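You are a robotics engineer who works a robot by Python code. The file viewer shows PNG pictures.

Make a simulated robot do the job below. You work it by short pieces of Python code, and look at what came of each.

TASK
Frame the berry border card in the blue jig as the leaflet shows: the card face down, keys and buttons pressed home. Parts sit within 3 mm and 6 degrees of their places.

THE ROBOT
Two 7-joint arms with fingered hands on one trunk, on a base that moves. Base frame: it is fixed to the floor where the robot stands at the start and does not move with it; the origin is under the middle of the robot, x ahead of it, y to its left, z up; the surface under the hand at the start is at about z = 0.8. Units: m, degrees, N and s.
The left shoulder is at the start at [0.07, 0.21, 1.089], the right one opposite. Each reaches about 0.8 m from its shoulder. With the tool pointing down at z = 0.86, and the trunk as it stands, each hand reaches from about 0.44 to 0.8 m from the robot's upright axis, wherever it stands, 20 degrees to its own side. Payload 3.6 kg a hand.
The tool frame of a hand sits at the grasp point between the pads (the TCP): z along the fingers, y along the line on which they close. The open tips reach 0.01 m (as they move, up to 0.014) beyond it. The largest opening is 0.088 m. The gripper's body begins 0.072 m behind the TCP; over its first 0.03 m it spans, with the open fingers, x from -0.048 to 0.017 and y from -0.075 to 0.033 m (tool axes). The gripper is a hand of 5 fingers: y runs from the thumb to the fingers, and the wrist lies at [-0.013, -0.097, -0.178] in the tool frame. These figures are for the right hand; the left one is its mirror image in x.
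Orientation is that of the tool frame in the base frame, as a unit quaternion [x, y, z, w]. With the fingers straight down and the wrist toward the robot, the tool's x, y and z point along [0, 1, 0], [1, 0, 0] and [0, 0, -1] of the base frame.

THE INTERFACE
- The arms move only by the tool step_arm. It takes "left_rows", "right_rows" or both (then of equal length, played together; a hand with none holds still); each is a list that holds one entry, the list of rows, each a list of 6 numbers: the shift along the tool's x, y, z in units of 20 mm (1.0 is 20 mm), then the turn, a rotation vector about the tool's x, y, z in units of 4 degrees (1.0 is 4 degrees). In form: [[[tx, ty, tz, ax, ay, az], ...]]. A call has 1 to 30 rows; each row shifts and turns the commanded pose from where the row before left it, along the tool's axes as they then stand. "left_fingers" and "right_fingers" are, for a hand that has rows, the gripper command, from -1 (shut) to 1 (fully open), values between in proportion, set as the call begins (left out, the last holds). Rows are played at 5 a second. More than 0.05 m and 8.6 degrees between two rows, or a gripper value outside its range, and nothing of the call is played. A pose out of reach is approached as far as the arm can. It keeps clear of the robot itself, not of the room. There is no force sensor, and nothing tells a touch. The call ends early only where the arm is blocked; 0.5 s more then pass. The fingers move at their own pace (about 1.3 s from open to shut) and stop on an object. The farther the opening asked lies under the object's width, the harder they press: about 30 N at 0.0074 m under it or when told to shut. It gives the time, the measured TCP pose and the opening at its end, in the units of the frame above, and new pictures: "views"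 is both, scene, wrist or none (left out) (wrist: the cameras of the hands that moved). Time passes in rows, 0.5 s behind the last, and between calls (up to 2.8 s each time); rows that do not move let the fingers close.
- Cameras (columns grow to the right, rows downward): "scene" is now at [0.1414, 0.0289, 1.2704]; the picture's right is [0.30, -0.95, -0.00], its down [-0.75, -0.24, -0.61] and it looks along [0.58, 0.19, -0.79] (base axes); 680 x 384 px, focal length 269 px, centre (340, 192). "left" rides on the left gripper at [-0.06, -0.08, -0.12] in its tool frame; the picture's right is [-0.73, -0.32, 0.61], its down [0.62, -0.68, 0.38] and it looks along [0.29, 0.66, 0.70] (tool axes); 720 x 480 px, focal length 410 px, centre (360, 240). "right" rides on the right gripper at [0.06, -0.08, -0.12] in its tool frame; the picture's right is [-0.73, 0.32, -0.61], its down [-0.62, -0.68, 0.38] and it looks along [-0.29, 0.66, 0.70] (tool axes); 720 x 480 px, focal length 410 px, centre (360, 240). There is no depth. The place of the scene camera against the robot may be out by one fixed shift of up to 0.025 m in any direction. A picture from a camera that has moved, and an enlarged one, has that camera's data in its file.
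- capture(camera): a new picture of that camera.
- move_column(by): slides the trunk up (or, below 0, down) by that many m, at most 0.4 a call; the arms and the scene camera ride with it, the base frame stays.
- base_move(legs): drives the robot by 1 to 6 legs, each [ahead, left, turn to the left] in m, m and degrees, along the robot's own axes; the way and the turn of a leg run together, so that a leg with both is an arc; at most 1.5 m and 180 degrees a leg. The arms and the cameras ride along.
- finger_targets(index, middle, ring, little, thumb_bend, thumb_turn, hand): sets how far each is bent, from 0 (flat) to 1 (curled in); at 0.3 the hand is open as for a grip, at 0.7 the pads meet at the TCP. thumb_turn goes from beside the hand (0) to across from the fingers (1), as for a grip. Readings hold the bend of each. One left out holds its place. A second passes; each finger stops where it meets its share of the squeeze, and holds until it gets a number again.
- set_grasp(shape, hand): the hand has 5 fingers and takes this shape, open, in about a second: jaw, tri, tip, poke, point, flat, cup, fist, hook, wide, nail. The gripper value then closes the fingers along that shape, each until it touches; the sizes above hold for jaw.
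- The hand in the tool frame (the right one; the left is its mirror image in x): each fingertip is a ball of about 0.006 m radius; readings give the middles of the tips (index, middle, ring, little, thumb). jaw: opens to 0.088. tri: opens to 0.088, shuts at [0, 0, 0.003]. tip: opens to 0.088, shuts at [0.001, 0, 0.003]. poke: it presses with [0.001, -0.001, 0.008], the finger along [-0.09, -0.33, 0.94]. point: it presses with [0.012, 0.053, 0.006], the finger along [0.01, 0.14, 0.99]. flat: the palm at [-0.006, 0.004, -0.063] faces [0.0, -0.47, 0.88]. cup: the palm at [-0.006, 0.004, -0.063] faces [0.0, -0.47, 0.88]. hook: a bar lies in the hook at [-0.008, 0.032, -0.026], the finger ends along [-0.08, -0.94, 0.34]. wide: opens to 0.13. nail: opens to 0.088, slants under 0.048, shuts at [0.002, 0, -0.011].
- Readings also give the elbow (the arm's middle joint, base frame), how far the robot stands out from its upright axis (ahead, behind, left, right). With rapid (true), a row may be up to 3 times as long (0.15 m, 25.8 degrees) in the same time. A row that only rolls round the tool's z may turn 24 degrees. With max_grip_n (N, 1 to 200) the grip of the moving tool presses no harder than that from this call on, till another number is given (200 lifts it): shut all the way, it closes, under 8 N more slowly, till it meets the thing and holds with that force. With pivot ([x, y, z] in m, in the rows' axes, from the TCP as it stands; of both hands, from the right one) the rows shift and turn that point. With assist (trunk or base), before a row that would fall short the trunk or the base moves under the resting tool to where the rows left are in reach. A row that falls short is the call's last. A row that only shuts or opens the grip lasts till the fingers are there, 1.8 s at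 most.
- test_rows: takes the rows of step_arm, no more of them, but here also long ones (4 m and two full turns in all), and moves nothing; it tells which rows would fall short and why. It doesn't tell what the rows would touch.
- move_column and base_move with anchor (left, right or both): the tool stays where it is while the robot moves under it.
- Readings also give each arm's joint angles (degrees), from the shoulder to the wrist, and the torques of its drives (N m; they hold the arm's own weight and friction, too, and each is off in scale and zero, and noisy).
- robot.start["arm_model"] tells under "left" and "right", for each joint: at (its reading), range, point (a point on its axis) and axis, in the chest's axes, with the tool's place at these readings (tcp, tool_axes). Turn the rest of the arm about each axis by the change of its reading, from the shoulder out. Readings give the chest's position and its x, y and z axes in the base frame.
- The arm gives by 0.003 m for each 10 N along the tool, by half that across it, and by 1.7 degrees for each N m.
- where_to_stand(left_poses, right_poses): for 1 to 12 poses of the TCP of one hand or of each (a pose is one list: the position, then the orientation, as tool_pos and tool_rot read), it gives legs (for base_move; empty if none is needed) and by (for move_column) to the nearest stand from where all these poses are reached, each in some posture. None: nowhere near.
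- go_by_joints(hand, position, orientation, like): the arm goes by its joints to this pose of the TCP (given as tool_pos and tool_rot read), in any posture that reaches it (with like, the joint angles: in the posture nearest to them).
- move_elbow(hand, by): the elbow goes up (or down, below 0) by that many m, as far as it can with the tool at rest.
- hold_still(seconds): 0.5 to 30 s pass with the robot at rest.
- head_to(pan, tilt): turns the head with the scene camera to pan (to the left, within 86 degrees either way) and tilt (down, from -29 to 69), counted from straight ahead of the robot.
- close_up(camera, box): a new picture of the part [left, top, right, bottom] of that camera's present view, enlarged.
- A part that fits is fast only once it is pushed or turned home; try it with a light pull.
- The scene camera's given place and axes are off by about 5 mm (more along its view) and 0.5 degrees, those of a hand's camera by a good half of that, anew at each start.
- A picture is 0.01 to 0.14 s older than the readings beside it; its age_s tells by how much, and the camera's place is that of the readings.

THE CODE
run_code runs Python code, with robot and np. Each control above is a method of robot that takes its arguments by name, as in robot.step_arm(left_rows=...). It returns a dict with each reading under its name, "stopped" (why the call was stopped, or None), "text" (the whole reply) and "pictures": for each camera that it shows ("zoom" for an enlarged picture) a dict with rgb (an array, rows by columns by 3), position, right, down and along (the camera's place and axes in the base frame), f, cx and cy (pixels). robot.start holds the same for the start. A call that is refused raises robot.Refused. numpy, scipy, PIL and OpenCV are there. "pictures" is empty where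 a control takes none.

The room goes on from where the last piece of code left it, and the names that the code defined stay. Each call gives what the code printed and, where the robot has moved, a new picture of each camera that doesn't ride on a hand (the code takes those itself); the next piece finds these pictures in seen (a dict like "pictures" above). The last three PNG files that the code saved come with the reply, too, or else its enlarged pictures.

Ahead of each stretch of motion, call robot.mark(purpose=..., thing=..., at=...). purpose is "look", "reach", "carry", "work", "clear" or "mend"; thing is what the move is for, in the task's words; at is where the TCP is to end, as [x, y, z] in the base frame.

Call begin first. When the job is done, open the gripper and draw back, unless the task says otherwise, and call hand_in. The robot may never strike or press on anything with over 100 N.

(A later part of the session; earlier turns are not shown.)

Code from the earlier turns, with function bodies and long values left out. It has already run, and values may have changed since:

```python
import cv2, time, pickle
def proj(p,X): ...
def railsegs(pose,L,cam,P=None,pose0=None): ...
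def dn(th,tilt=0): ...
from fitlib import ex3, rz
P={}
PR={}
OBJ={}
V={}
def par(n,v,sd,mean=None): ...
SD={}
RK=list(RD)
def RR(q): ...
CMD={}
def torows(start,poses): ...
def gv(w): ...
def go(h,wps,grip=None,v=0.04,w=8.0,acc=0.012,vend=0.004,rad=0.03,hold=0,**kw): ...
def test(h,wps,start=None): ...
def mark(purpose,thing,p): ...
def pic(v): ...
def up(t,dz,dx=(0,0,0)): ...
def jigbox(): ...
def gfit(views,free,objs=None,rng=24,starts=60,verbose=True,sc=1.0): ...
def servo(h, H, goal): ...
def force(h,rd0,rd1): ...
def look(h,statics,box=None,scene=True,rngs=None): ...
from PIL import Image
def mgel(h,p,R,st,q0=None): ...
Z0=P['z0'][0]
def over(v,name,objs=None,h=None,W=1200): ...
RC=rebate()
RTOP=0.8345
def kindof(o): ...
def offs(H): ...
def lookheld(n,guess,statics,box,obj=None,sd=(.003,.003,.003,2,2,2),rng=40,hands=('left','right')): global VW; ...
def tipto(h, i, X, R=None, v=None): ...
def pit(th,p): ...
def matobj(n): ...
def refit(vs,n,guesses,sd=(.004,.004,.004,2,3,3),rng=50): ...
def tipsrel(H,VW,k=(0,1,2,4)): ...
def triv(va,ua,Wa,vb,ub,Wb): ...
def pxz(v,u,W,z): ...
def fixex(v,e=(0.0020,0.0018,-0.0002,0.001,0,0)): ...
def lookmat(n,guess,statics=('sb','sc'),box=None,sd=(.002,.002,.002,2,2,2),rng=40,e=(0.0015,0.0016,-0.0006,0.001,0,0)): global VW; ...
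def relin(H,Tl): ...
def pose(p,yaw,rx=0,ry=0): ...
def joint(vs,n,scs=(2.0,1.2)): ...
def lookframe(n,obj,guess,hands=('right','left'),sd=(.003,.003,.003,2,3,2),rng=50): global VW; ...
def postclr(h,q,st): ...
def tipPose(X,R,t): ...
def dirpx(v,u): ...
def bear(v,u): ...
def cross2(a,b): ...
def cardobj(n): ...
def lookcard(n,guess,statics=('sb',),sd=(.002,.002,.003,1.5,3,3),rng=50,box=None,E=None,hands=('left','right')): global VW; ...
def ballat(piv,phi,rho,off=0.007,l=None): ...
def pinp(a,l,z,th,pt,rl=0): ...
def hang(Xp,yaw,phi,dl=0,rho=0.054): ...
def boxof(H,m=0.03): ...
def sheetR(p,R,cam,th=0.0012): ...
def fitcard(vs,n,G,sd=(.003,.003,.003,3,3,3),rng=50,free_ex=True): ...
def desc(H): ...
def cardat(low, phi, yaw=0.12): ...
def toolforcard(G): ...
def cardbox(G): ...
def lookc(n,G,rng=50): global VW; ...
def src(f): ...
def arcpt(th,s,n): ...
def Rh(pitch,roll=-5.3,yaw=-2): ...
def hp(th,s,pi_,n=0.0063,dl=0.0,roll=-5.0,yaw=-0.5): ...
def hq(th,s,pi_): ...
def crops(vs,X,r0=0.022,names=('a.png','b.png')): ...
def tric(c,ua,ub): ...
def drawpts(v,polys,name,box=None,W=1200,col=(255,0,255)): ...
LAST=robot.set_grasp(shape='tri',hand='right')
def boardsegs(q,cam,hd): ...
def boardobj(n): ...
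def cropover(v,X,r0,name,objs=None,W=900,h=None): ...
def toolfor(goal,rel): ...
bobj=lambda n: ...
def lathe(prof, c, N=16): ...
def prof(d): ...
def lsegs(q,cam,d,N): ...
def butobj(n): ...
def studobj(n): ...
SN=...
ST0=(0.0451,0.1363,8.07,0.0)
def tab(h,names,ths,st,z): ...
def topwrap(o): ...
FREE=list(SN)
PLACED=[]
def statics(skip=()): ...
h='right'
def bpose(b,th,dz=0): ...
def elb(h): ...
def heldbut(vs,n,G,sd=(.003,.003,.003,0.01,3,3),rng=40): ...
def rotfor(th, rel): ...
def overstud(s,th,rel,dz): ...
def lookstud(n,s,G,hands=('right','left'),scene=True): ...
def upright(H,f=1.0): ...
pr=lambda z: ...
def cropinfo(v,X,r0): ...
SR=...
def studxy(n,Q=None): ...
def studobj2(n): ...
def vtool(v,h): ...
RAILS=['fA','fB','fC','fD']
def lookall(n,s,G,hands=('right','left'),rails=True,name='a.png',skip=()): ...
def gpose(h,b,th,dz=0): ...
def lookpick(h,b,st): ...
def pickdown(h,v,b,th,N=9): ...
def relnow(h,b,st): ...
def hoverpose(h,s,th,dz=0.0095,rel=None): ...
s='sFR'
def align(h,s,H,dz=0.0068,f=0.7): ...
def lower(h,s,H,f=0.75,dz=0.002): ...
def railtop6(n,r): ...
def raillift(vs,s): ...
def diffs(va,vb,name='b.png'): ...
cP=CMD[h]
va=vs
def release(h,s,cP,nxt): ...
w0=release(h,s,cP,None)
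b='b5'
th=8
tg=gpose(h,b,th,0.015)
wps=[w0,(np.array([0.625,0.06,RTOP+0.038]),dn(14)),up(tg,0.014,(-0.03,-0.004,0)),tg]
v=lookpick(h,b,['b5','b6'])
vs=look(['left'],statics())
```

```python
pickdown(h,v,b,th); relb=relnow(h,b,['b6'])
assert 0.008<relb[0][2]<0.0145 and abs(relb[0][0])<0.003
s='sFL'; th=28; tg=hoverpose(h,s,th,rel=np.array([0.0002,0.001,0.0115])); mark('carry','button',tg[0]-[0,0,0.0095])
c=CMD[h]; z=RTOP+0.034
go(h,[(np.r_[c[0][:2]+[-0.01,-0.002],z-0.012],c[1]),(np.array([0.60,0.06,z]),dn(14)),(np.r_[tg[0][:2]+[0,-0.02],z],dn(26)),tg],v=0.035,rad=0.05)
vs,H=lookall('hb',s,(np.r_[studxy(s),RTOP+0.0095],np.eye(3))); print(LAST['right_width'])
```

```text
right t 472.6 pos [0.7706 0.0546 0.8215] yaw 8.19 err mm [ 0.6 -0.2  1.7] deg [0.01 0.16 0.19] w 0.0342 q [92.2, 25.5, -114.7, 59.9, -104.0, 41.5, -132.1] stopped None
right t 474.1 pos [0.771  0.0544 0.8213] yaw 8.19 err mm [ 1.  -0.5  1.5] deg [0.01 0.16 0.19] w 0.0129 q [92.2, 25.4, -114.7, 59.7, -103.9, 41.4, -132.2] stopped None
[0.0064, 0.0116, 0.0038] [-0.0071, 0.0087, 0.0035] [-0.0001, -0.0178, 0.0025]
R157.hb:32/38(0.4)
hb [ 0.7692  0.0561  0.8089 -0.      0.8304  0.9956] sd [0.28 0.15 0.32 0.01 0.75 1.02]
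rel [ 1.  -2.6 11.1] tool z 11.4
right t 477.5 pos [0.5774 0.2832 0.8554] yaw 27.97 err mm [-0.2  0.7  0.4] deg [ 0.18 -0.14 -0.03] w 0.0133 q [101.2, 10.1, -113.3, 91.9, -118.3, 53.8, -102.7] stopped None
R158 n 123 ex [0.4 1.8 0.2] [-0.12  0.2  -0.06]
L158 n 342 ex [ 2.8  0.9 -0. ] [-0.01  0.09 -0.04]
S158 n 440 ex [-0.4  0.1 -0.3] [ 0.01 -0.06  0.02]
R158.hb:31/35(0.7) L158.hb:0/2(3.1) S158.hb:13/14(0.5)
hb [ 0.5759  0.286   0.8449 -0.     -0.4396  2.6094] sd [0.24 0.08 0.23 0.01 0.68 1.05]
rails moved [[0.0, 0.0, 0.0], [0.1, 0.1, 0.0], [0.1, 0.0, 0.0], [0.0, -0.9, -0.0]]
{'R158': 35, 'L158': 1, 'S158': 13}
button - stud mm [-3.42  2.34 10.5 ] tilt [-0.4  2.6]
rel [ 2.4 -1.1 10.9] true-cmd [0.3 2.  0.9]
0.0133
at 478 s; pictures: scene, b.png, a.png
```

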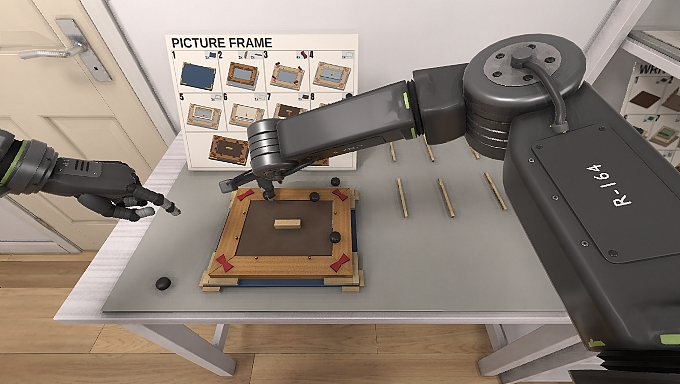

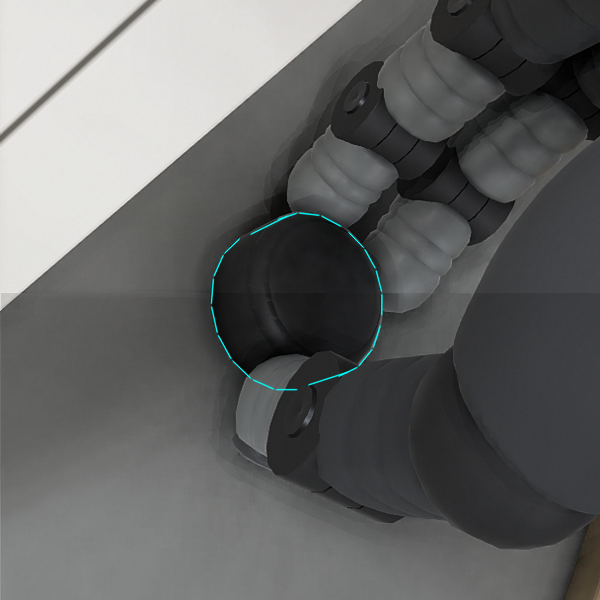

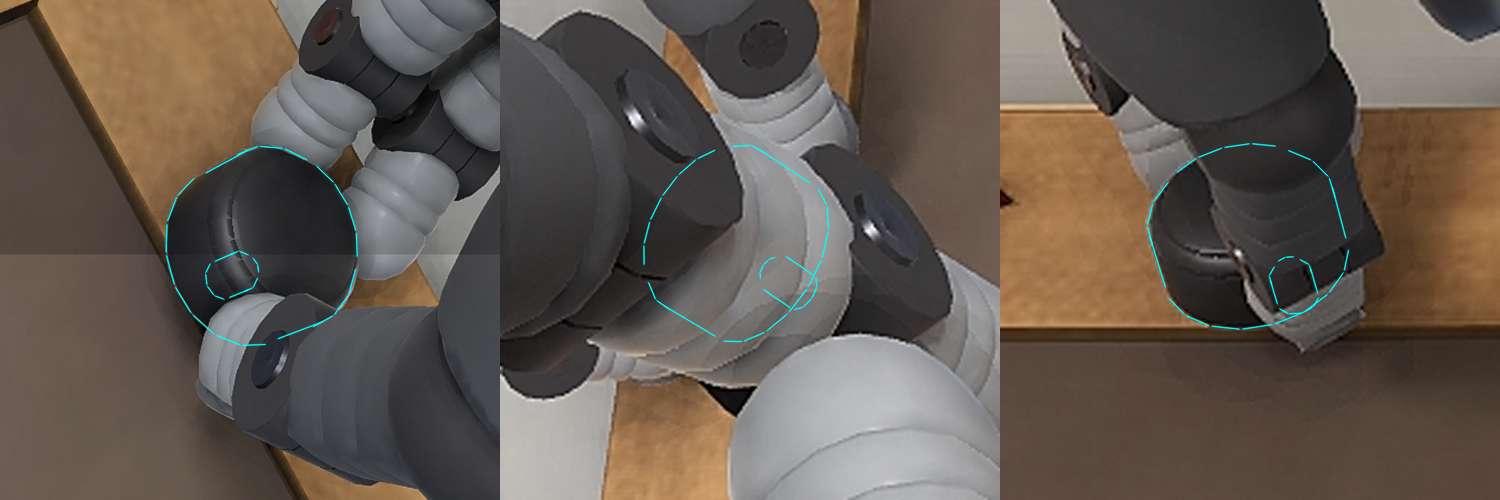

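```python
def fitrails(vs):
    old=np.array([P[r] for r in RAILS])
    for r in RAILS: PR[r]=(P[r].copy(),np.array([0.0008,0.0008,0.2]))
    for b_ in PLACED: PR[b_]=(P[b_].copy(),np.array([0.0006,0.0006,0.0005,0.01,0.3,0.3]))
    for v in vs: PR['ex_'+v]=(P['ex_'+v].copy(),np.array([0.0002 if v[0]=='S' else 0.0005]*3+[0.0005 if v[0]=='S' else 0.001]*3))
    gfit(vs,RAILS+PLACED+['ex_'+v for v in vs],None,8,30,verbose=False)
    print('rails moved',((np.array([P[r] for r in RAILS])-old)*[1e3,1e3,1]).round(1).tolist())
    print({b_:((P[b_][:3]-np.r_[studxy('s'+b_[1:]),RTOP])*1000).round(1).tolist() for b_ in PLACED})
fitrails(['L156','S156'])
Image.fromarray(np.hstack([cropover('S156',np.r_[studxy(n),RTOP+0.003],0.008,None,[n],W=220) for n in FREE])).save('c.png')
vs,H=lookall('hb',s,H,rails=False,skip=(s,))
```

```text
rails moved [[0.0, 0.0, 0.0], [-0.0, 0.0, -0.0], [0.0, 0.1, -0.0], [0.2, -1.2, -0.0]]
{'pRN': [-0.1, 0.1, 0.3], 'pFR': [-0.2, 2.2, 0.2]}
R159 n 118 ex [-0.4  2.1  0.3] [-0.16 -0.09 -0.24]
L159 n 338 ex [ 2.6  0.9 -0. ] [-0.01  0.06 -0.01]
S159 n 437 ex [-0.4  0.1 -0.3] [ 0.01 -0.07  0.02]
R159.hb:31/35(0.7) L159.hb:1/4(1.9) S159.hb:13/14(0.2)
hb [ 0.5756  0.2859  0.8455 -0.     -0.4643  2.9135] sd [0.23 0.07 0.23 0.01 0.67 0.89]
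{'R159': 35, 'L159': 3, 'S159': 13}
button - stud mm [-4.    3.38 11.07] tilt [-0.5  3.2]
rel [ 2.4 -1.3 10.8] true-cmd [0.  1.8 1.4]
at 478 s; pictures: c.png, a.png
```

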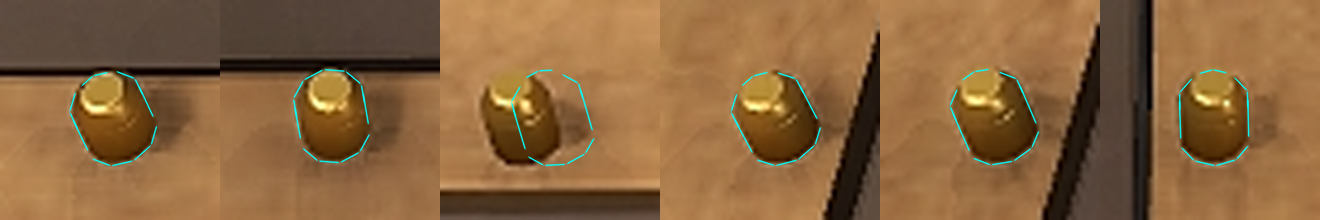

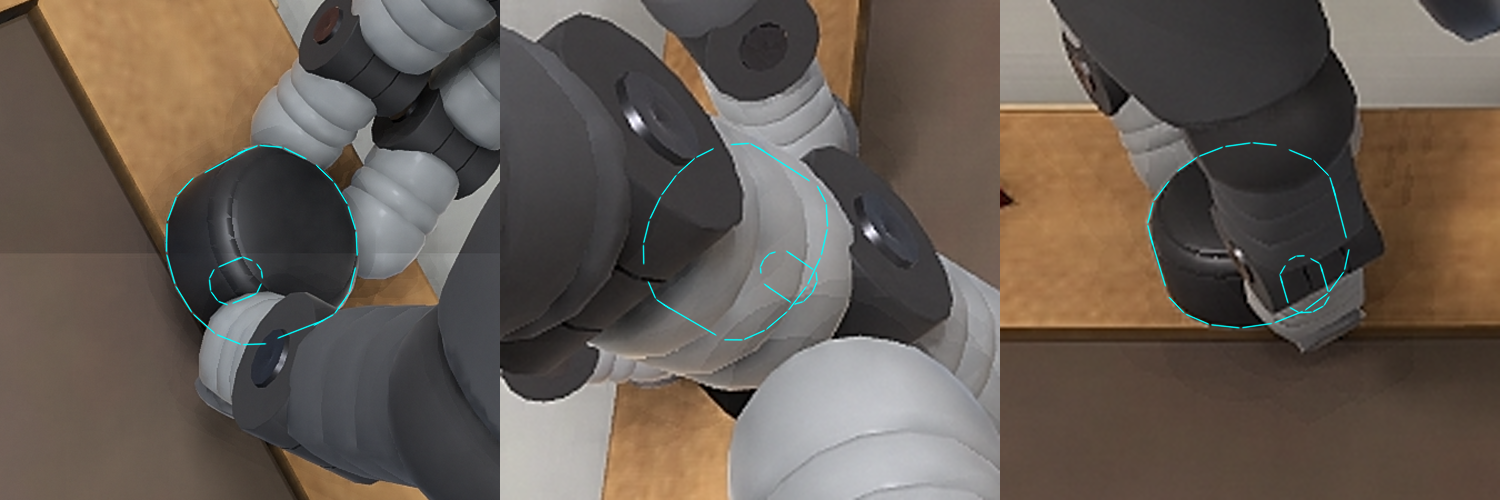

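```python
P['fD'][:2]=[0.6109,0.2367]
SREF={n:P[n].copy() for n in SN}
for n in SN: OBJ[n]=studobj(n)
def studxy(n,Q=None): return P[n]
def rect_patch(v,c,r,z,res=0.0001):
    g=np.arange(-r,r+res/2,res); A,L=np.meshgrid(g,g,indexing='ij'); X=np.stack([c[0]+A,c[1]+L,np.full_like(A,z)],-1); pc=pic(v); u=proj(pc,X.reshape(-1,3)).reshape(len(g),len(g),2)-0.5
    return cv2.remap(pc['rgb'],u[...,0].astype(np.float32),u[...,1].astype(np.float32),cv2.INTER_CUBIC).astype(np.float32)
def feat(im):
    im=im+1; return np.dstack([(im[...,1]/im[...,0])*3,np.log(im.sum(2))*0.3]).astype(np.float32)
def matchstuds(v,names,ref='S127'):
    for n in names:
        t=feat(rect_patch(ref,SREF[n],0.0045,RTOP+0.003)); im=feat(rect_patch(v,SREF[n],0.0085,RTOP+0.003))
        t=np.dstack([t,t[...,:1]]); im=np.dstack([im,im[...,:1]])
        sc=cv2.matchTemplate(im,t,cv2.TM_CCOEFF_NORMED); k=np.unravel_index(sc.argmax(),sc.shape); d=(np.array(k)-40)*0.0001
        print(n,(d*1000).round(1),round(float(sc.max()),2),end='; ')
        if sc.max()>0.6: P[n]=SREF[n]+d
    print()
def fitrails(vs):
    old=np.array([P[r] for r in RAILS])
    for r in RAILS: PR[r]=(P[r].copy(),np.array([0.0006,0.00002,0.2] if r in('fC','fD') else [0.00002,0.0006,0.2]))
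    for b_ in PLACED: PR[b_]=(P[b_].copy(),np.array([0.0006,0.0006,0.0005,0.01,0.3,0.3]))
    for v in vs: PR['ex_'+v]=(P['ex_'+v].copy(),np.array([0.0002 if v[0]=='S' else 0.0005]*3+[0.0005 if v[0]=='S' else 0.001]*3))
    gfit(vs,RAILS+PLACED+['ex_'+v for v in vs],[o for o in statics() if o not in SN],8,30,verbose=False)
    print('rails moved',((np.array([P[r] for r in RAILS])-old)*[1e3,1e3,1]).round(1).tolist())
    print({b_:((P[b_][:3]-np.r_[SREF['s'+b_[1:]],RTOP])*1000).round(1).tolist() for b_ in PLACED})
fitrails(['L156','S156']); matchstuds('S156',FREE)
Image.fromarray(np.hstack([cropover('S156',np.r_[studxy(n),RTOP+0.003],0.008,None,[n],W=220) for n in FREE])).save('c.png')
vs,H=lookall('hb',s,H,rails=False,skip=(s,)); over(vs[0],'b.png')
```

```text
rails moved [[-0.0, 0.0, 0.0], [-0.0, -0.0, 0.0], [0.0, 0.0, 0.0], [0.2, 0.0, 0.0]]
{'pRN': [-0.7, 0.3, 0.3], 'pFR': [-0.0, 0.0, 0.3]}
sNL [0.8 0.6] 0.46; sNR [1.2 0.4] 0.44; sFL [0.2 0.1] 0.73; sLN [0.2 0.1] 0.72; sLF [0.2 0.1] 0.73; sRF [-0.7  0.1] 0.8; 
R160 n 116 ex [-0.4  2.   0.3] [-0.15 -0.07 -0.22]
L160 n 339 ex [ 2.6  0.9 -0. ] [-0.01  0.05 -0.  ]
S160 n 439 ex [-0.4  0.  -0.3] [ 0.01 -0.07  0.03]
R160.hb:32/35(0.7) L160.hb:1/4(1.6) S160.hb:12/14(0.2)
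hb [ 0.5756  0.2858  0.8454 -0.     -0.902   2.7268] sd [0.22 0.07 0.21 0.01 0.66 0.91]
{'R160': 35, 'L160': 3, 'S160': 13}
button - stud mm [-3.66  1.03 10.99] tilt [-0.8  2.9]
rel [ 2.4 -1.2 10.9] true-cmd [0.  1.8 1.4]
at 478 s; pictures: c.png, a.png, b.png
```

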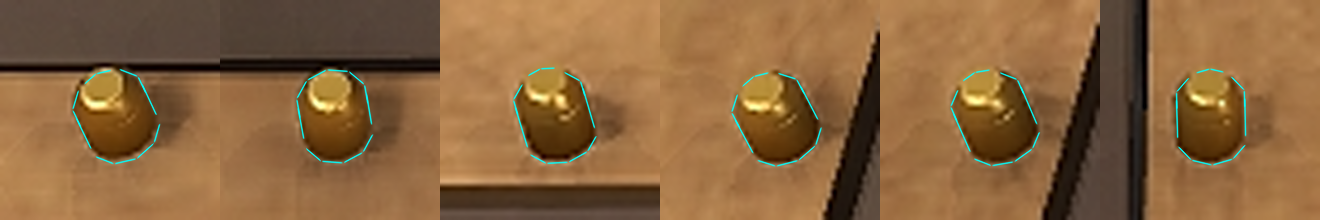

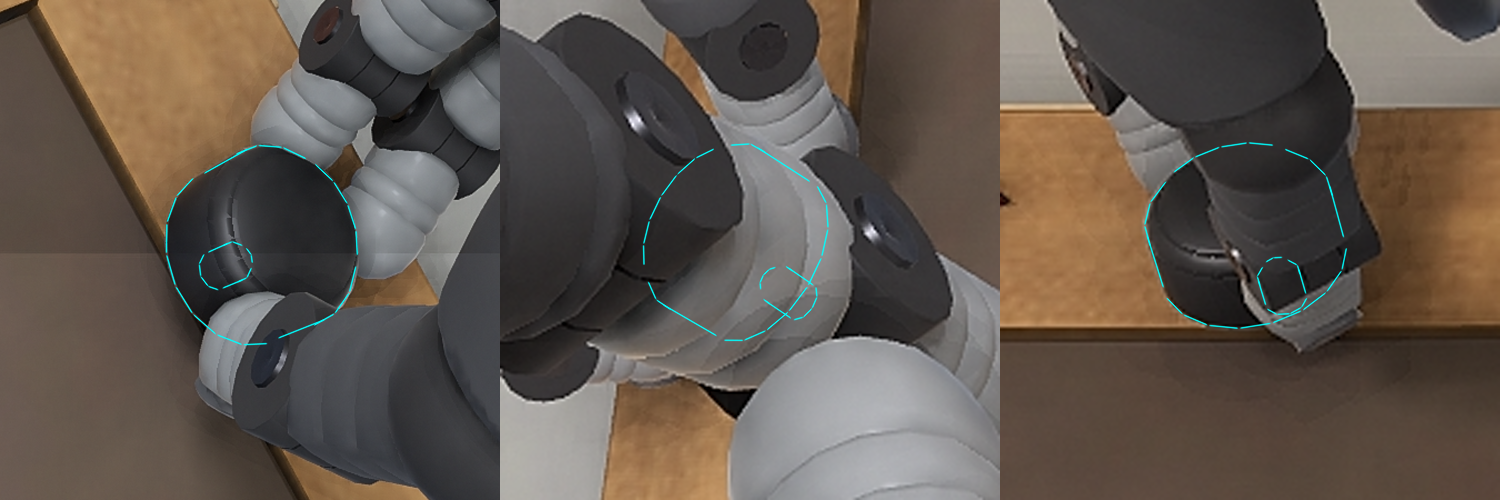

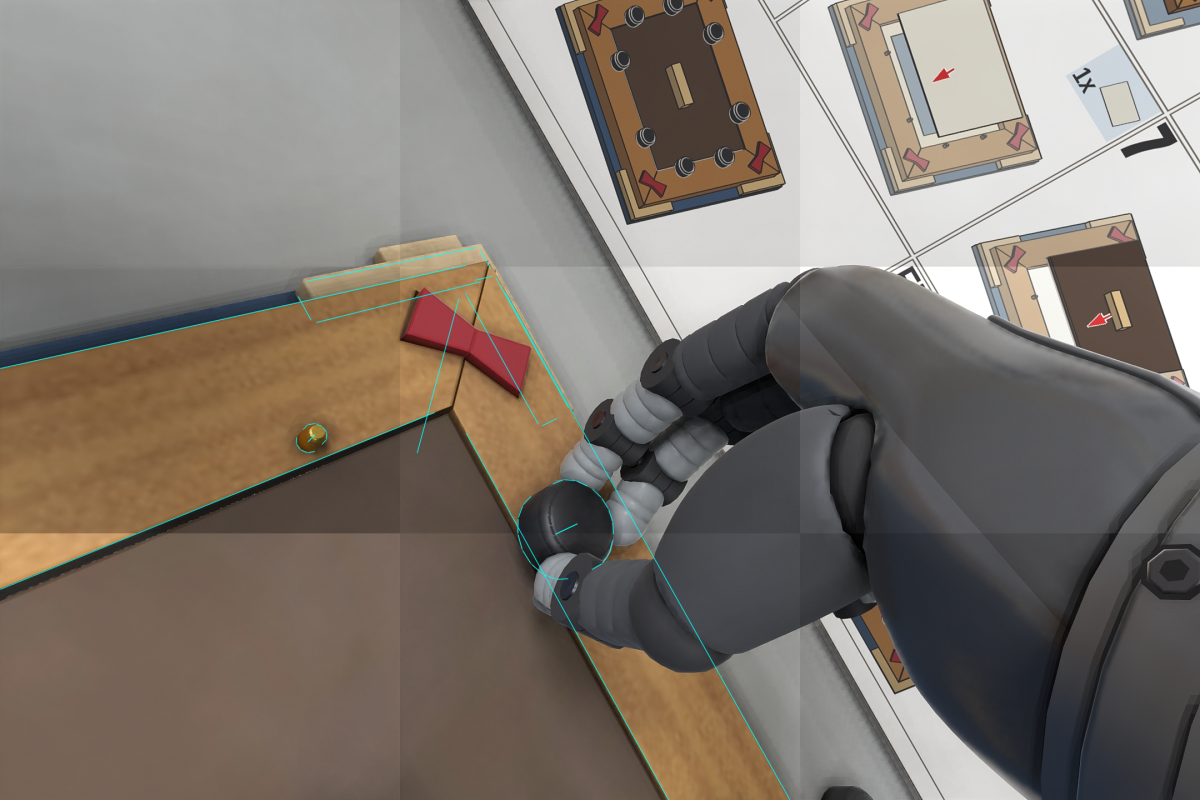

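```python
def align(h,s,H,dz=0.007,f=0.7,k=0.85):
    xy=H[0][:2]+(studxy(s)-H[0][:2])*k
    g=(np.r_[xy,RTOP+dz],upright(H,f)); go(h,[servo(h,H,g)],v=0.002,w=1.5,vend=0.002); return g
g=align(h,s,H); vs,H=lookall('hb',s,g,rails=False,skip=(s,))
```

```text
right t 478.8 pos [0.5813 0.2823 0.8515] yaw 27.98 err mm [0.9 0.8 0.5] deg [-0.08  0.03 -0.03] w 0.0133 q [100.6, 10.4, -114.0, 92.7, -122.0, 53.5, -100.4] stopped None
R161 n 116 ex [0.8 2.2 0.2] [-0.13  0.16 -0.05]
L161 n 338 ex [ 2.5  0.8 -0. ] [-0.02  0.05 -0.  ]
S161 n 425 ex [-0.4 -0.  -0.2] [ 0.01 -0.07  0.03]
R161.hb:26/36(0.6) L161.hb:2/3(1.1) S161.hb:14/16(0.2)
hb [ 0.5796  0.2839  0.8407 -0.      0.7353  1.765 ] sd [0.25 0.08 0.23 0.01 0.72 0.95]
{'R161': 32, 'L161': 2, 'S161': 15}
button - stud mm [ 0.68 -0.84  5.84] tilt [0.5 1.2]
rel [ 2.  -1.  11.2] true-cmd [0.9 1.  0.6]
at 479 s; pictures: scene, a.png
```

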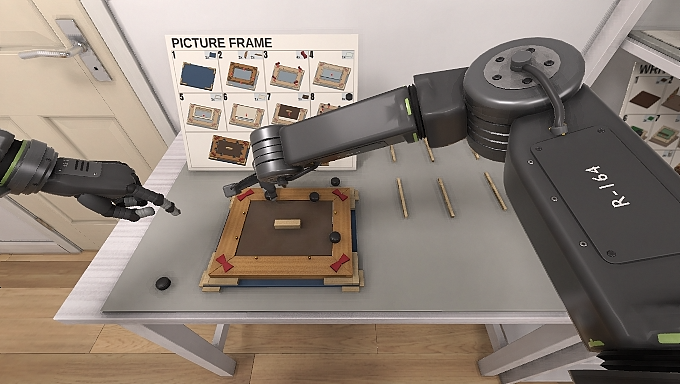

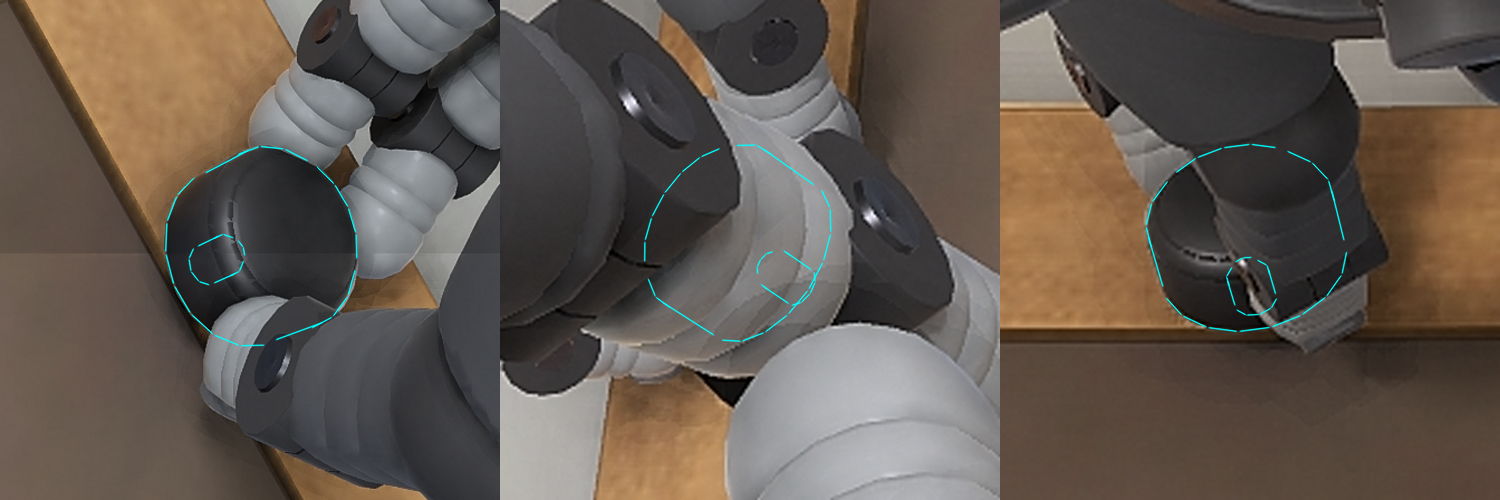

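```python
Hc=(H[0]+[-0.0004,0.0001,0.0004],H[1]); rd0=dict(LAST); g=lower(h,s,Hc,f=0.7); vs,H=lookall('hb',s,g,rails=False,skip=(s,)); print('force',force(h,rd0,LAST))
```

```text
right t 479.8 pos [0.5801 0.2813 0.8466] yaw 27.98 err mm [-0.1 -0.7 -0.2] deg [-0.08  0.03 -0.03] w 0.0134 q [100.2, 10.3, -114.2, 92.6, -122.6, 53.4, -100.0] stopped None
R162 n 108 ex [1.1 2.3 1.5] [-0.13  0.12 -0.11]
L162 n 339 ex [ 2.5  0.9 -0.1] [-0.02  0.05 -0.  ]
S162 n 422 ex [-0.4  0.  -0.2] [-0.   -0.06  0.04]
R162.hb:26/34(0.6) L162.hb:2/7(1.6) S162.hb:16/17(0.3)
hb [ 0.5794  0.2844  0.8362 -0.      0.4316  1.3334] sd [0.22 0.08 0.21 0.01 0.76 0.81]
{'R162': 31, 'L162': 5, 'S162': 16}
button - stud mm [ 0.09 -0.34  1.81] tilt [1.1 1.6]
rel [ 2.1 -1.  11.2] true-cmd [0.6 0.9 0.7]
force [ 2.2  1.6 -1.6]
at 480 s; pictures: scene, a.png
```

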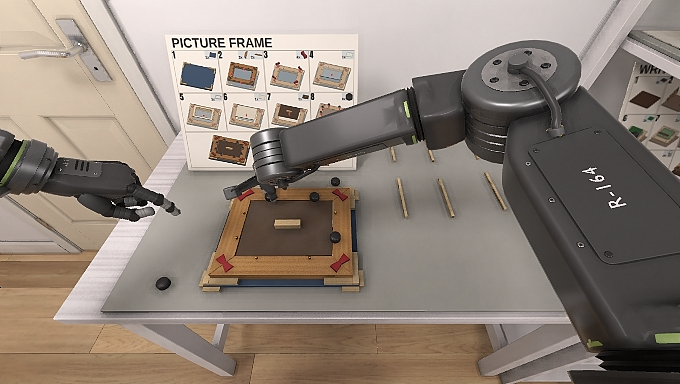

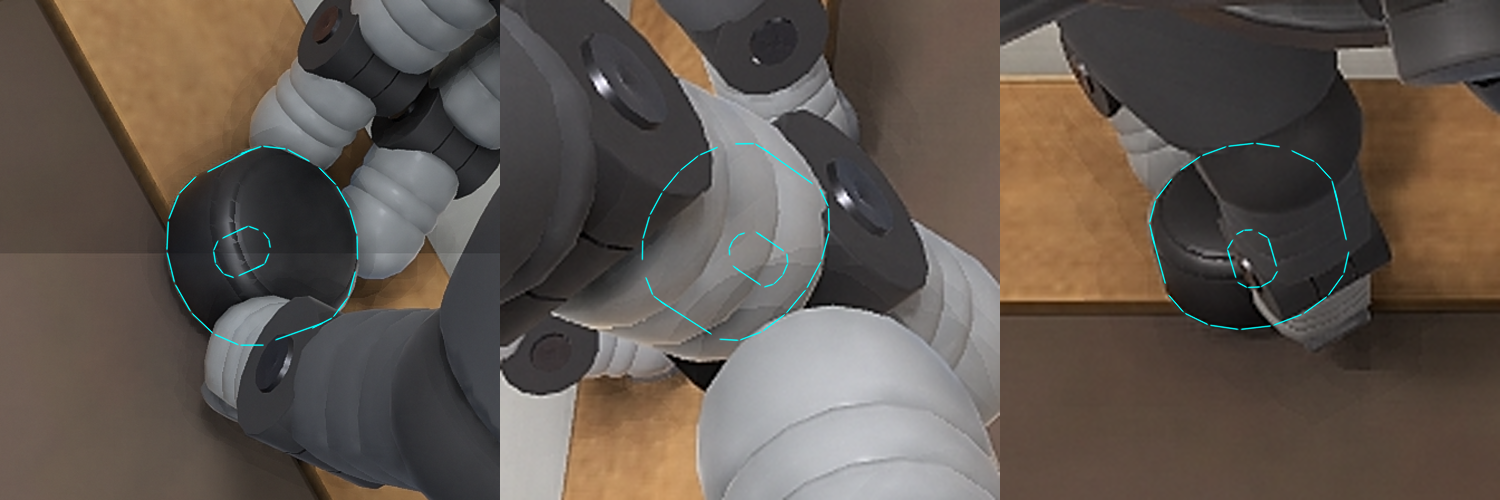

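```python
def pushpull(h,s,H,hands=('right','left'),ov=0.0065,pull=0.0033):
    rd0=dict(LAST); c0=CMD[h]; d0=H[0][2]-RTOP; mark('work','button',c0[0]-[0,0,d0])
    go(h,[up(c0,-d0-ov)],v=0.003,vend=0.002); print('force',force(h,rd0,LAST))
    va,H=lookall('hb',s,(np.r_[studxy(s),RTOP+0.0005],np.eye(3)),hands=hands,rails=False,skip=(s,),name='c.png'); cP=up(CMD[h],ov-0.006)
    if H[0][2]-RTOP>0.0008: print('NOT DOWN'); return cP,va,H
    go(h,[up(cP,0.006+pull)],v=0.003,vend=0.002)
    vs,H=lookall('hb',s,(np.r_[studxy(s),RTOP+0.0015],np.eye(3)),hands=hands,rails=False,skip=(s,)); warpdiff(va[-1],vs[-1]); return cP,vs,H
def warpdiff(a,b,name='b.png'):
    # both head pictures laid onto the plane of the rails' tops
    ims=[rect_patch(v,RC,0.14,RTOP,0.0003)[::-1,::-1] for v in (a,b)]
    Image.fromarray(np.clip(128+2*(ims[0]-ims[1]),0,255).astype(np.uint8)[60:-60]).save(name)
cP,vs,H=pushpull(h,s,H)
```

```text
right t 480.7 pos [0.5809 0.2834 0.8437] yaw 27.83 err mm [0.7 1.4 5.2] deg [ 0.01 -0.04 -0.18] w 0.0137 q [99.6, 10.0, -114.4, 92.0, -123.2, 53.0, -99.8] stopped None
force [ -0.3   0.5 -10.8]
R163 n 111 ex [ 1.5  2.7 -0. ] [-0.12  0.21 -0.03]
L163 n 334 ex [0.9 1.3 0.3] [0.01 0.   0.01]
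S163 n 409 ex [-0.2  0.  -0.1] [ 0.   -0.05  0.04]
R163.hb:29/35(0.5) L163.hb:3/10(2.7) S163.hb:12/17(0.3)
hb [ 0.579   0.2848  0.8349 -0.      2.4716  0.791 ] sd [0.25 0.07 0.24 0.01 0.7  0.8 ]
{'R163': 32, 'L163': 5, 'S163': 11}
button - stud mm [-0.31 -0.01  0.58] tilt [2.3 0.7]
rel [ 2.3 -1.4  9.3] true-cmd [0.7 1.2 5.9]
right t 482.0 pos [0.5808 0.2821 0.8476] yaw 27.82 err mm [ 0.6  0.1 -0.7] deg [-0.1   0.19 -0.18] w 0.0133 q [100.2, 10.2, -114.1, 92.5, -122.5, 53.5, -100.0] stopped None
R164 n 98 ex [0.6 2.6 0.7] [-0.28  0.21 -0.05]
L164 n 336 ex [ 1.8  0.9 -0.6] [-0.23  0.28 -0.09]
S164 n 410 ex [ 0.6 -0.1 -0.1] [0.03 0.06 0.03]
R164.hb:28/32(0.3) L164.hb:5/6(0.8) S164.hb:9/16(0.8)
hb [ 0.5785  0.2848  0.8357 -0.      0.0346  0.7081] sd [0.22 0.08 0.21 0.01 0.78 0.86]
{'R164': 32, 'L164': 4, 'S164': 15}
button - stud mm [-0.48 -0.06  0.99] tilt [-0.2  0. ]
rel [ 1.4 -0.5 12.5] true-cmd [-0.8  1.6 -0.3]
at 482 s; pictures: scene, c.png, a.png, b.png
```

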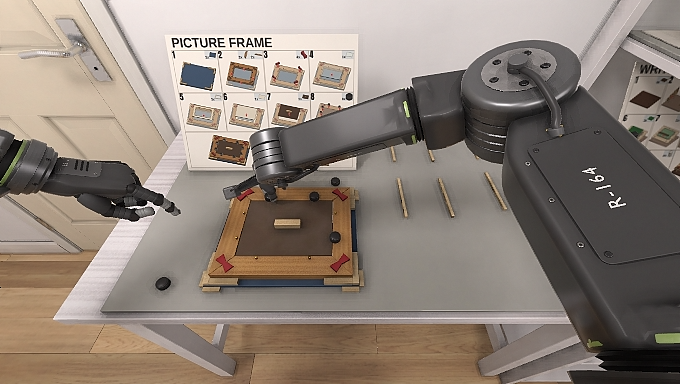

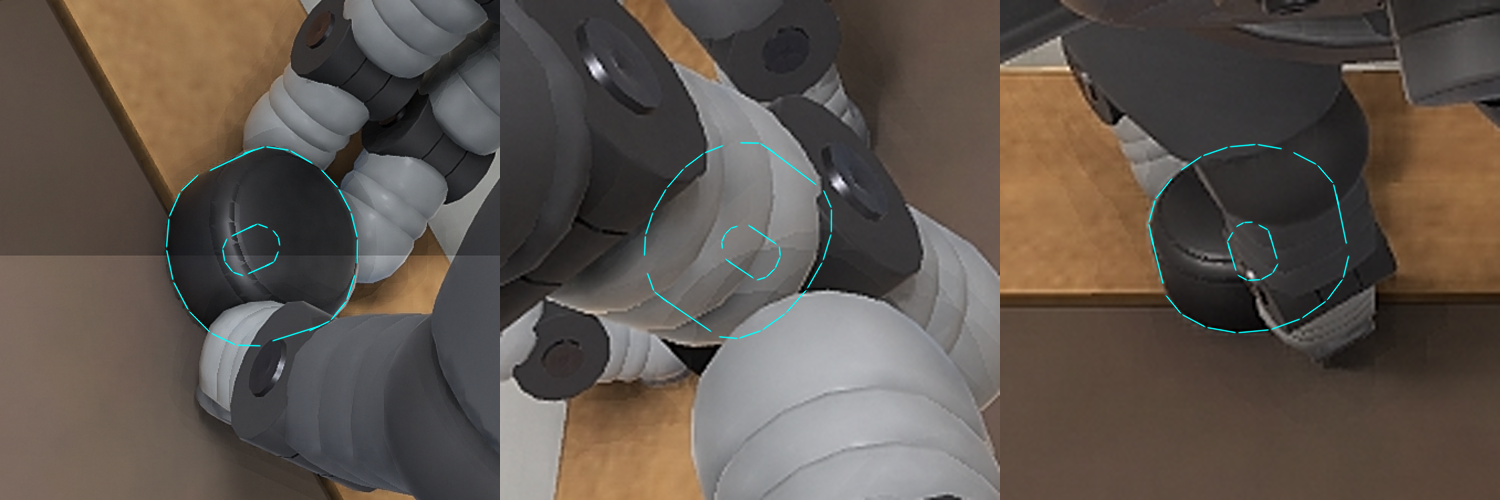

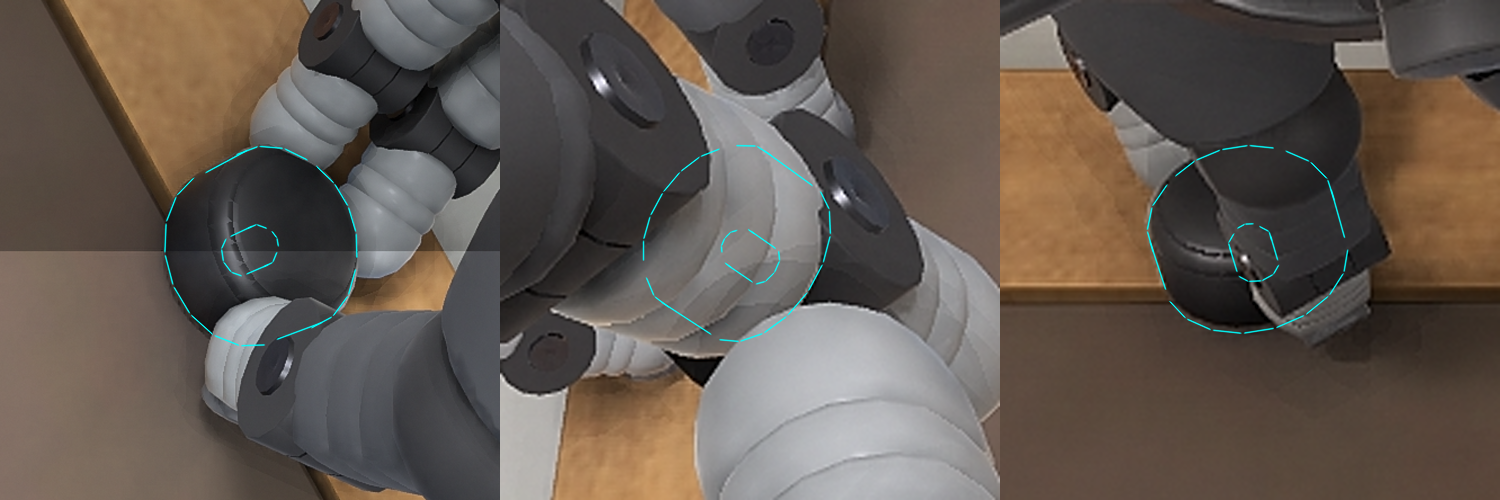

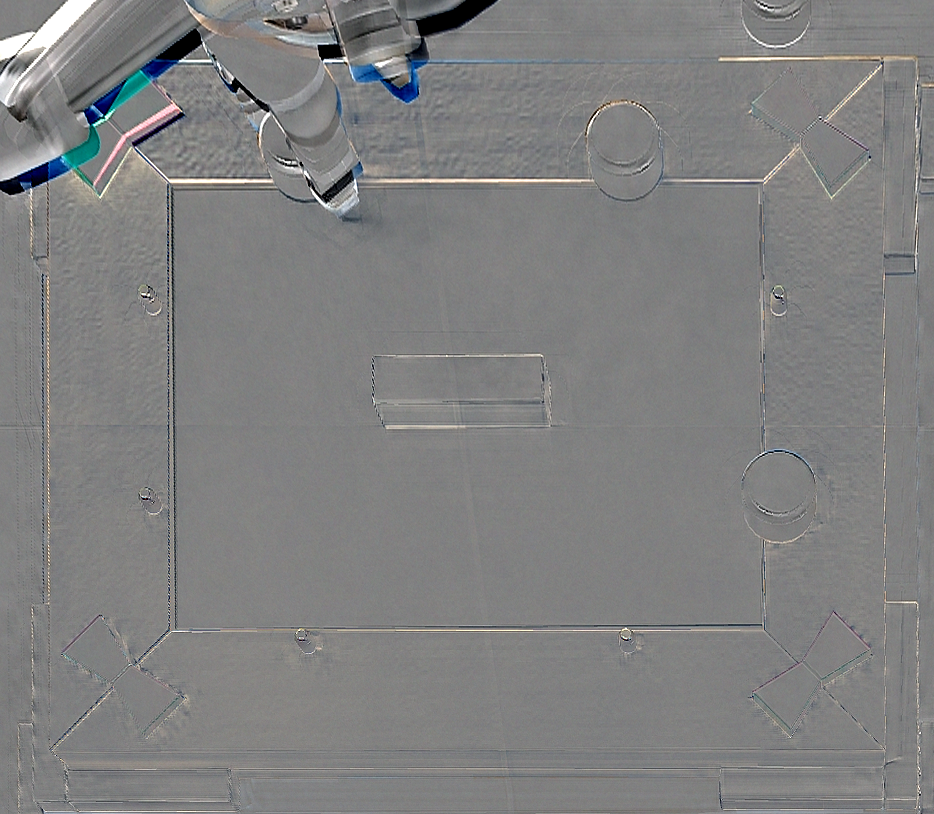

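```python
w0=release(h,s,cP,None)
for b,th in [('b7',-20),('b7',-30),('b7',-40),('b8',-30),('b8',-45),('b8',-60)]:
    p,R=gpose(h,b,th); out=[]
    for q0 in (None,np.array(LAST['right_joint angles']),np.array([105.8,51.2,-124.5,129.4,-137.3,56.4,-95.2])):
        mg,q,el=mgel(h,p,R,ST0,q0); out.append((round(mg),np.round(el,2).tolist(),round(postclr(h,q,ST0),3)))
    print(b,th,out,np.round(q))
b='b7'; th=-32; tg=gpose(h,b,th,0.015)
wps=[w0,(np.array([0.555,0.05,RTOP+0.04]),dn(2)),(np.array([0.535,-0.2,RTOP+0.03]),dn(-24)),up(tg,0.012,(0,0.02,0)),tg]
r=robot.test_rows(right_rows=[torows(CMD[h],[(np.array(q[0],float),q[1]) for q in wps])]); print({k:x for k,x in r.items() if k!='pictures'})
```

```text
right t 483.2 pos [0.5805 0.2831 0.8463] yaw 27.83 err mm [0.2 1.1 4.3] deg [ 0.01 -0.04 -0.18] w 0.0134 q [99.7, 10.1, -114.2, 92.2, -123.1, 53.3, -99.8] stopped None
right t 484.4 pos [0.5798 0.2821 0.8457] yaw 27.82 err mm [-0.4  0.1 -0.1] deg [-0.1   0.19 -0.18] w 0.0335 q [99.9, 10.1, -114.1, 92.4, -122.8, 53.4, -99.9] stopped None
b7 -20 [(33, [0.17, -0.37, 1.09], np.float64(0.088)), (33, [0.17, -0.37, 1.09], np.float64(0.088)), (33, [0.17, -0.37, 1.1], np.float64(0.088))] [  68.   98.  -87.  111. -127.   46. -121.]
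b7 -30 [(27, [0.18, -0.37, 1.09], np.float64(0.093)), (26, [0.18, -0.37, 1.09], np.float64(0.093)), (27, [0.18, -0.37, 1.09], np.float64(0.093))] [  68.   97.  -87.  112. -132.   54. -108.]
b7 -40 [(18, [0.19, -0.37, 1.09], np.float64(0.096)), (18, [0.19, -0.37, 1.09], np.float64(0.096)), (19, [0.19, -0.37, 1.09], np.float64(0.096))] [  68.   95.  -87.  113. -134.   62.  -98.]
b8 -30 [(18, [0.04, -0.35, 1.14], np.float64(0.091)), (18, [0.04, -0.35, 1.14], np.float64(0.091)), (18, [0.04, -0.35, 1.15], np.float64(0.091))] [  66.  124.  -97.  126. -135.   37. -112.]
b8 -45 [(16, [0.06, -0.35, 1.14], np.float64(0.11)), (16, [0.06, -0.35, 1.14], np.float64(0.11)), (16, [0.06, -0.35, 1.15], np.float64(0.11))] [  64.  121.  -95.  128. -140.   50.  -93.]
b8 -60 [(15, [0.09, -0.36, 1.16], np.float64(0.121)), (15, [0.09, -0.36, 1.15], np.float64(0.121)), (15, [0.09, -0.36, 1.16], np.float64(0.121))] [  51.  117.  -85.  129. -140.   59.  -73.]
{'stopped': None, 'text': 'every row is in reach\nright fingertips at the last pose, as now bent (base frame): [[0.615, -0.191, 0.833], [0.61, -0.205, 0.833], [0.578, -0.209, 0.885], [0.574, -0.218, 0.89], [0.568, -0.183, 0.834]]', 'every row is in reach': '', 'right fingertips at the last pose, as now bent (base frame)': [[0.615, -0.191, 0.833], [0.61, -0.205, 0.833], [0.578, -0.209, 0.885], [0.574, -0.218, 0.89], [0.568, -0.183, 0.834]]}
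at 484 s; pictures: scene
```

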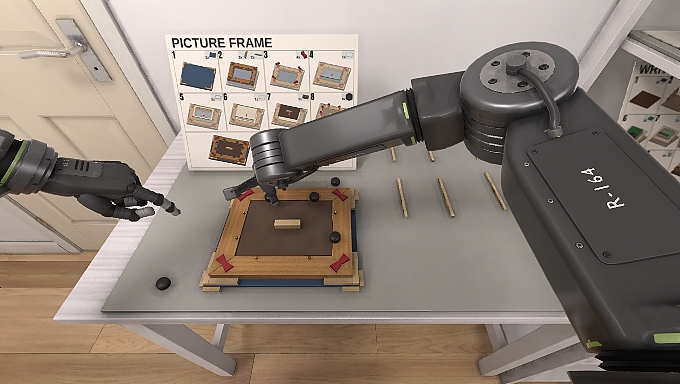

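```python
print(np.round(pxz('Sall',(1231,300),1560,Z0),4))
mark('reach','button',gpose(h,b,th)[0])
go(h,wps,v=0.04,rad=0.05); elb(h)
v=lookpick(h,b,['b7'])
vf=look(['left'],statics()); fitrails(vf); matchstuds(vf[1],FREE,ref='S156'); Image.fromarray(V[vf[1]]['rgb']).save('b.png')
```

```text
[ 0.5675 -0.3309  0.8086]
right t 489.5 pos [ 0.5318 -0.3198  0.8371] yaw -32.12 err mm [-0.1 -0.3  1.3] deg [-0.09  0.21 -0.12] w 0.0353 q [110.0, 98.9, -121.6, 113.0, -131.8, 62.2, -112.8] stopped None
right elbow [ 0.168 -0.367  1.068] shelf clearance 0.138
R165.b7:35/38(0.4)
ex [1.9 2.8 0. ] [-0.06  0.13  0.04] sd [0.27 0.3  0.33]
tool-button [ 3.   0.5 27.6] true-cmd [1.9 1.5 0.4]
L166 n 346 ex [1.3 0.4 1.2] [ 0.    0.01 -0.1 ]
S166 n 459 ex [-0.1 -0.1 -0. ] [ 0.01 -0.01  0.02]
rails moved [[0.0, -0.1, -0.0], [-0.0, -0.0, -0.0], [-0.1, 0.0, -0.0], [0.2, 0.0, 0.1]]
{'pRN': [-0.8, 0.3, 0.3], 'pFR': [0.2, 0.3, 0.3], 'pFL': [1.1, 0.7, -0.8]}
sNL [0. 0.] 0.8; sNR [0. 0.] 0.79; sLN [0. 0.] 0.95; sLF [-0.1 -0.1] 0.91; sRF [-0.1 -0.1] 0.94;
at 490 s; pictures: scene, a.png, b.png
```

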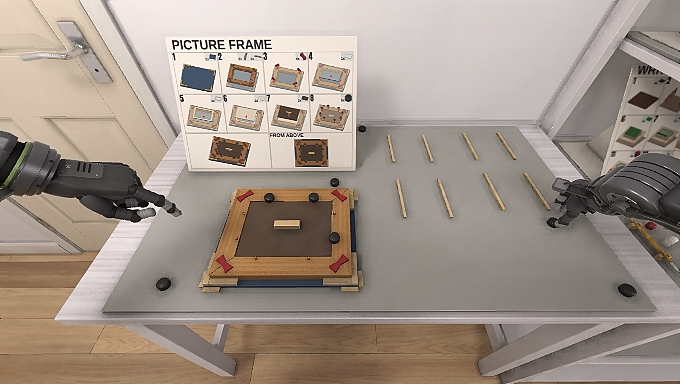

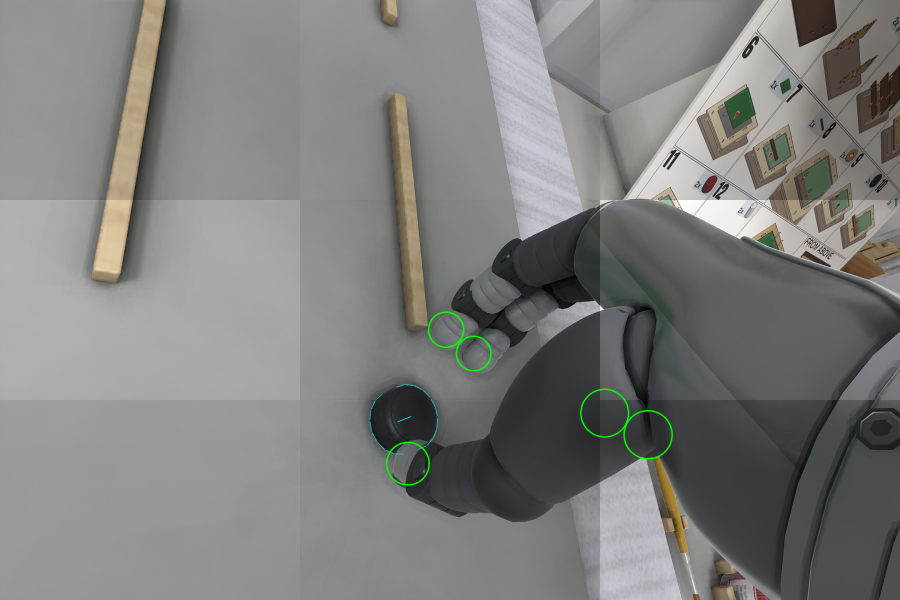

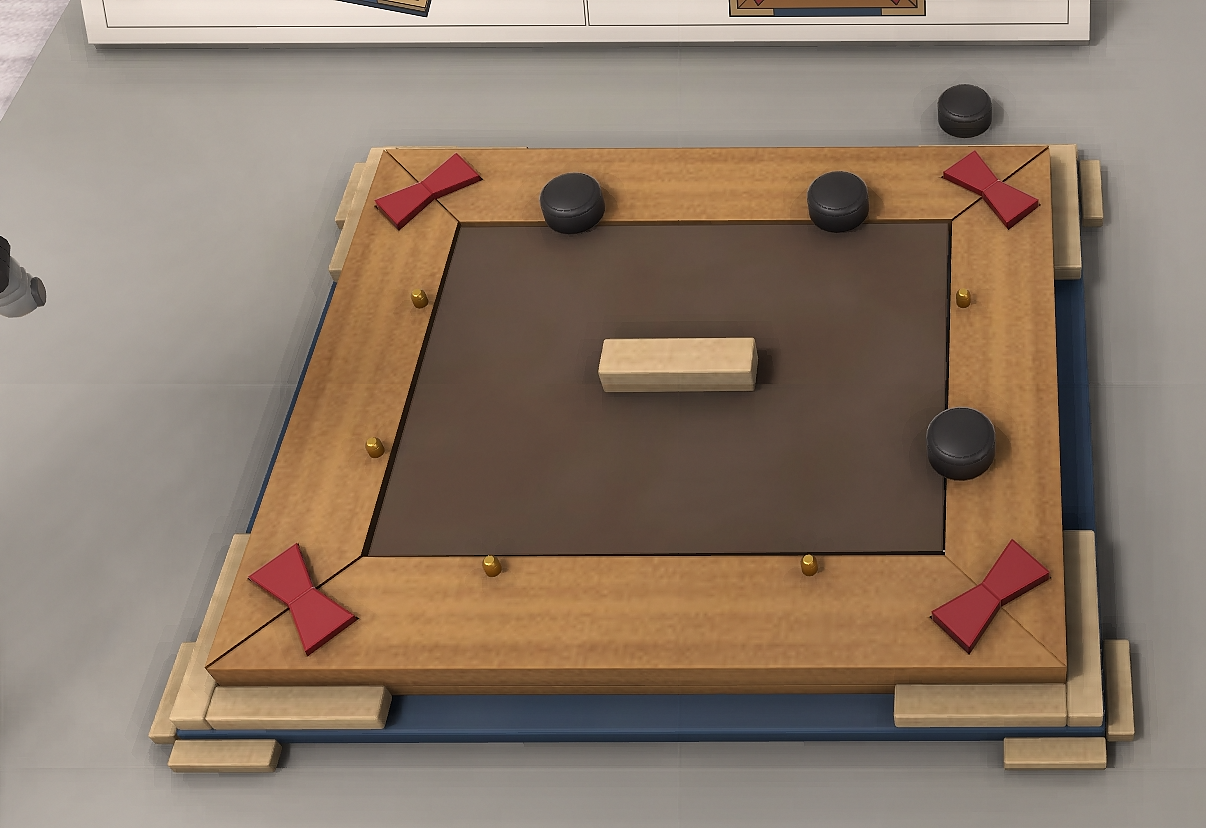

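```python
D156={'sNL':(0.1,0.1),'sNR':(0,0.1),'sLN':(0.2,0.1),'sLF':(0.2,0.1),'sRF':(-0.7,0.1)}
for n in D156: SREF[n]=SREF[n]+np.array(D156[n])/1000
matchstuds(vf[1],FREE,ref='S156')
par('pFL',[0.5793,0.285,RTOP+0.0002,0,0,0],[0.0005,0.0005,0.00005,0.01,0.1,0.1]); gfit([vf[1]],['pFL'],['pFL'],6,10); print((P['pFL'][:2]-SREF['sFL'])*1000)
pickdown(h,v,b,th); relb=relnow(h,b,[])
assert 0.008<relb[0][2]<0.0145 and abs(relb[0][0])<0.003
s='sNL'; th=32; tg=hoverpose(h,s,th,rel=np.array([0.0006,0.5*relb[0][1],0.0113])); mark('carry','button',tg[0]-[0,0,0.0095])
c=CMD[h]; z=RTOP+0.034
wps=[(np.r_[c[0][:2]+[-0.003,0.006],z-0.02],c[1]),(np.array([0.50,-0.15,z]),dn(-12)),(np.array([0.455,0.12,z]),dn(22)),(np.r_[tg[0][:2]+[0,-0.02],z],dn(31)),tg]
test(h,wps); go(h,wps,v=0.04,rad=0.06)
vs,H=lookall('hb',s,(np.r_[studxy(s),RTOP+0.0095],np.eye(3)),rails=False,skip=(s,)); print(LAST['right_width'])
```

```text
sNL [0. 0.] 0.8; sNR [0. 0.] 0.79; sLN [0. 0.] 0.95; sLF [-0.1 -0.1] 0.91; sRF [-0.1 -0.1] 0.94; 
S166.pFL:21/21(0.2)
[0.2975 0.288 ]
right t 490.7 pos [ 0.5307 -0.3196  0.8213] yaw -32.12 err mm [0.7 1.5 0.9] deg [-0.09  0.21 -0.12] w 0.0353 q [108.3, 98.3, -123.1, 112.4, -133.5, 59.7, -110.7] stopped None
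right t 492.2 pos [ 0.5306 -0.3197  0.8211] yaw -32.12 err mm [0.5 1.4 0.7] deg [ 0.06  0.15 -0.12] w 0.0144 q [108.3, 98.3, -123.1, 112.3, -133.5, 59.7, -110.7] stopped None
[0.0079, 0.0114, 0.0044] [-0.0077, 0.0103, 0.0022] [-0.0006, -0.0175, 0.0017]
R167.hb:29/35(0.4)
hb [ 0.5291 -0.3167  0.8091  0.      0.7047 -0.2188] sd [0.15 0.35 0.38 0.01 1.23 0.79]
rel [-0.6 -2.5 12.4] tool z 12.8
every row is in reach
right fingertips at the last pose, as now bent (base frame): [[0.365, 0.388, 0.851], [0.375, 0.376, 0.852], [0.373, 0.355, 0.902], [0.379, 0.347, 0.908], [0.35, 0.361, 0.853]]
right t 497.3 pos [0.4382 0.2836 0.8538] yaw 31.97 err mm [ 1.8  0.6 -1. ] deg [ 0.07  0.09 -0.03] w 0.0 q [103.4, 8.5, -112.0, 117.6, -127.7, 66.4, -81.0] stopped None
R168 n 229 ex [ 1.8  1.6 -0.1] [-0.07  0.19 -0.04]
L168 n 264 ex [ 0.9 -0.4  0.4] [-0.06  0.06 -0.01]
S168 n 288 ex [-0.2 -0.1  0. ] [ 0.03 -0.02  0.01]
R168.hb:4/8(1.2) L168.hb:4/5(0.4) S168.hb:5/7(0.6)
hb [ 0.4333  0.2871  0.8426  0.     -1.82    0.5423] sd [0.27 0.18 0.27 0.01 1.76 2.46]
{'R168': 11, 'L168': 6, 'S168': 5}
button - stud mm [-2.03  2.82  7.88] tilt [-1.  -1.8]
rel [ 4.1 -2.2 12.9] true-cmd [1.4 1.8 0.5]
0.0
at 497 s; pictures: scene, b.png, a.png
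```

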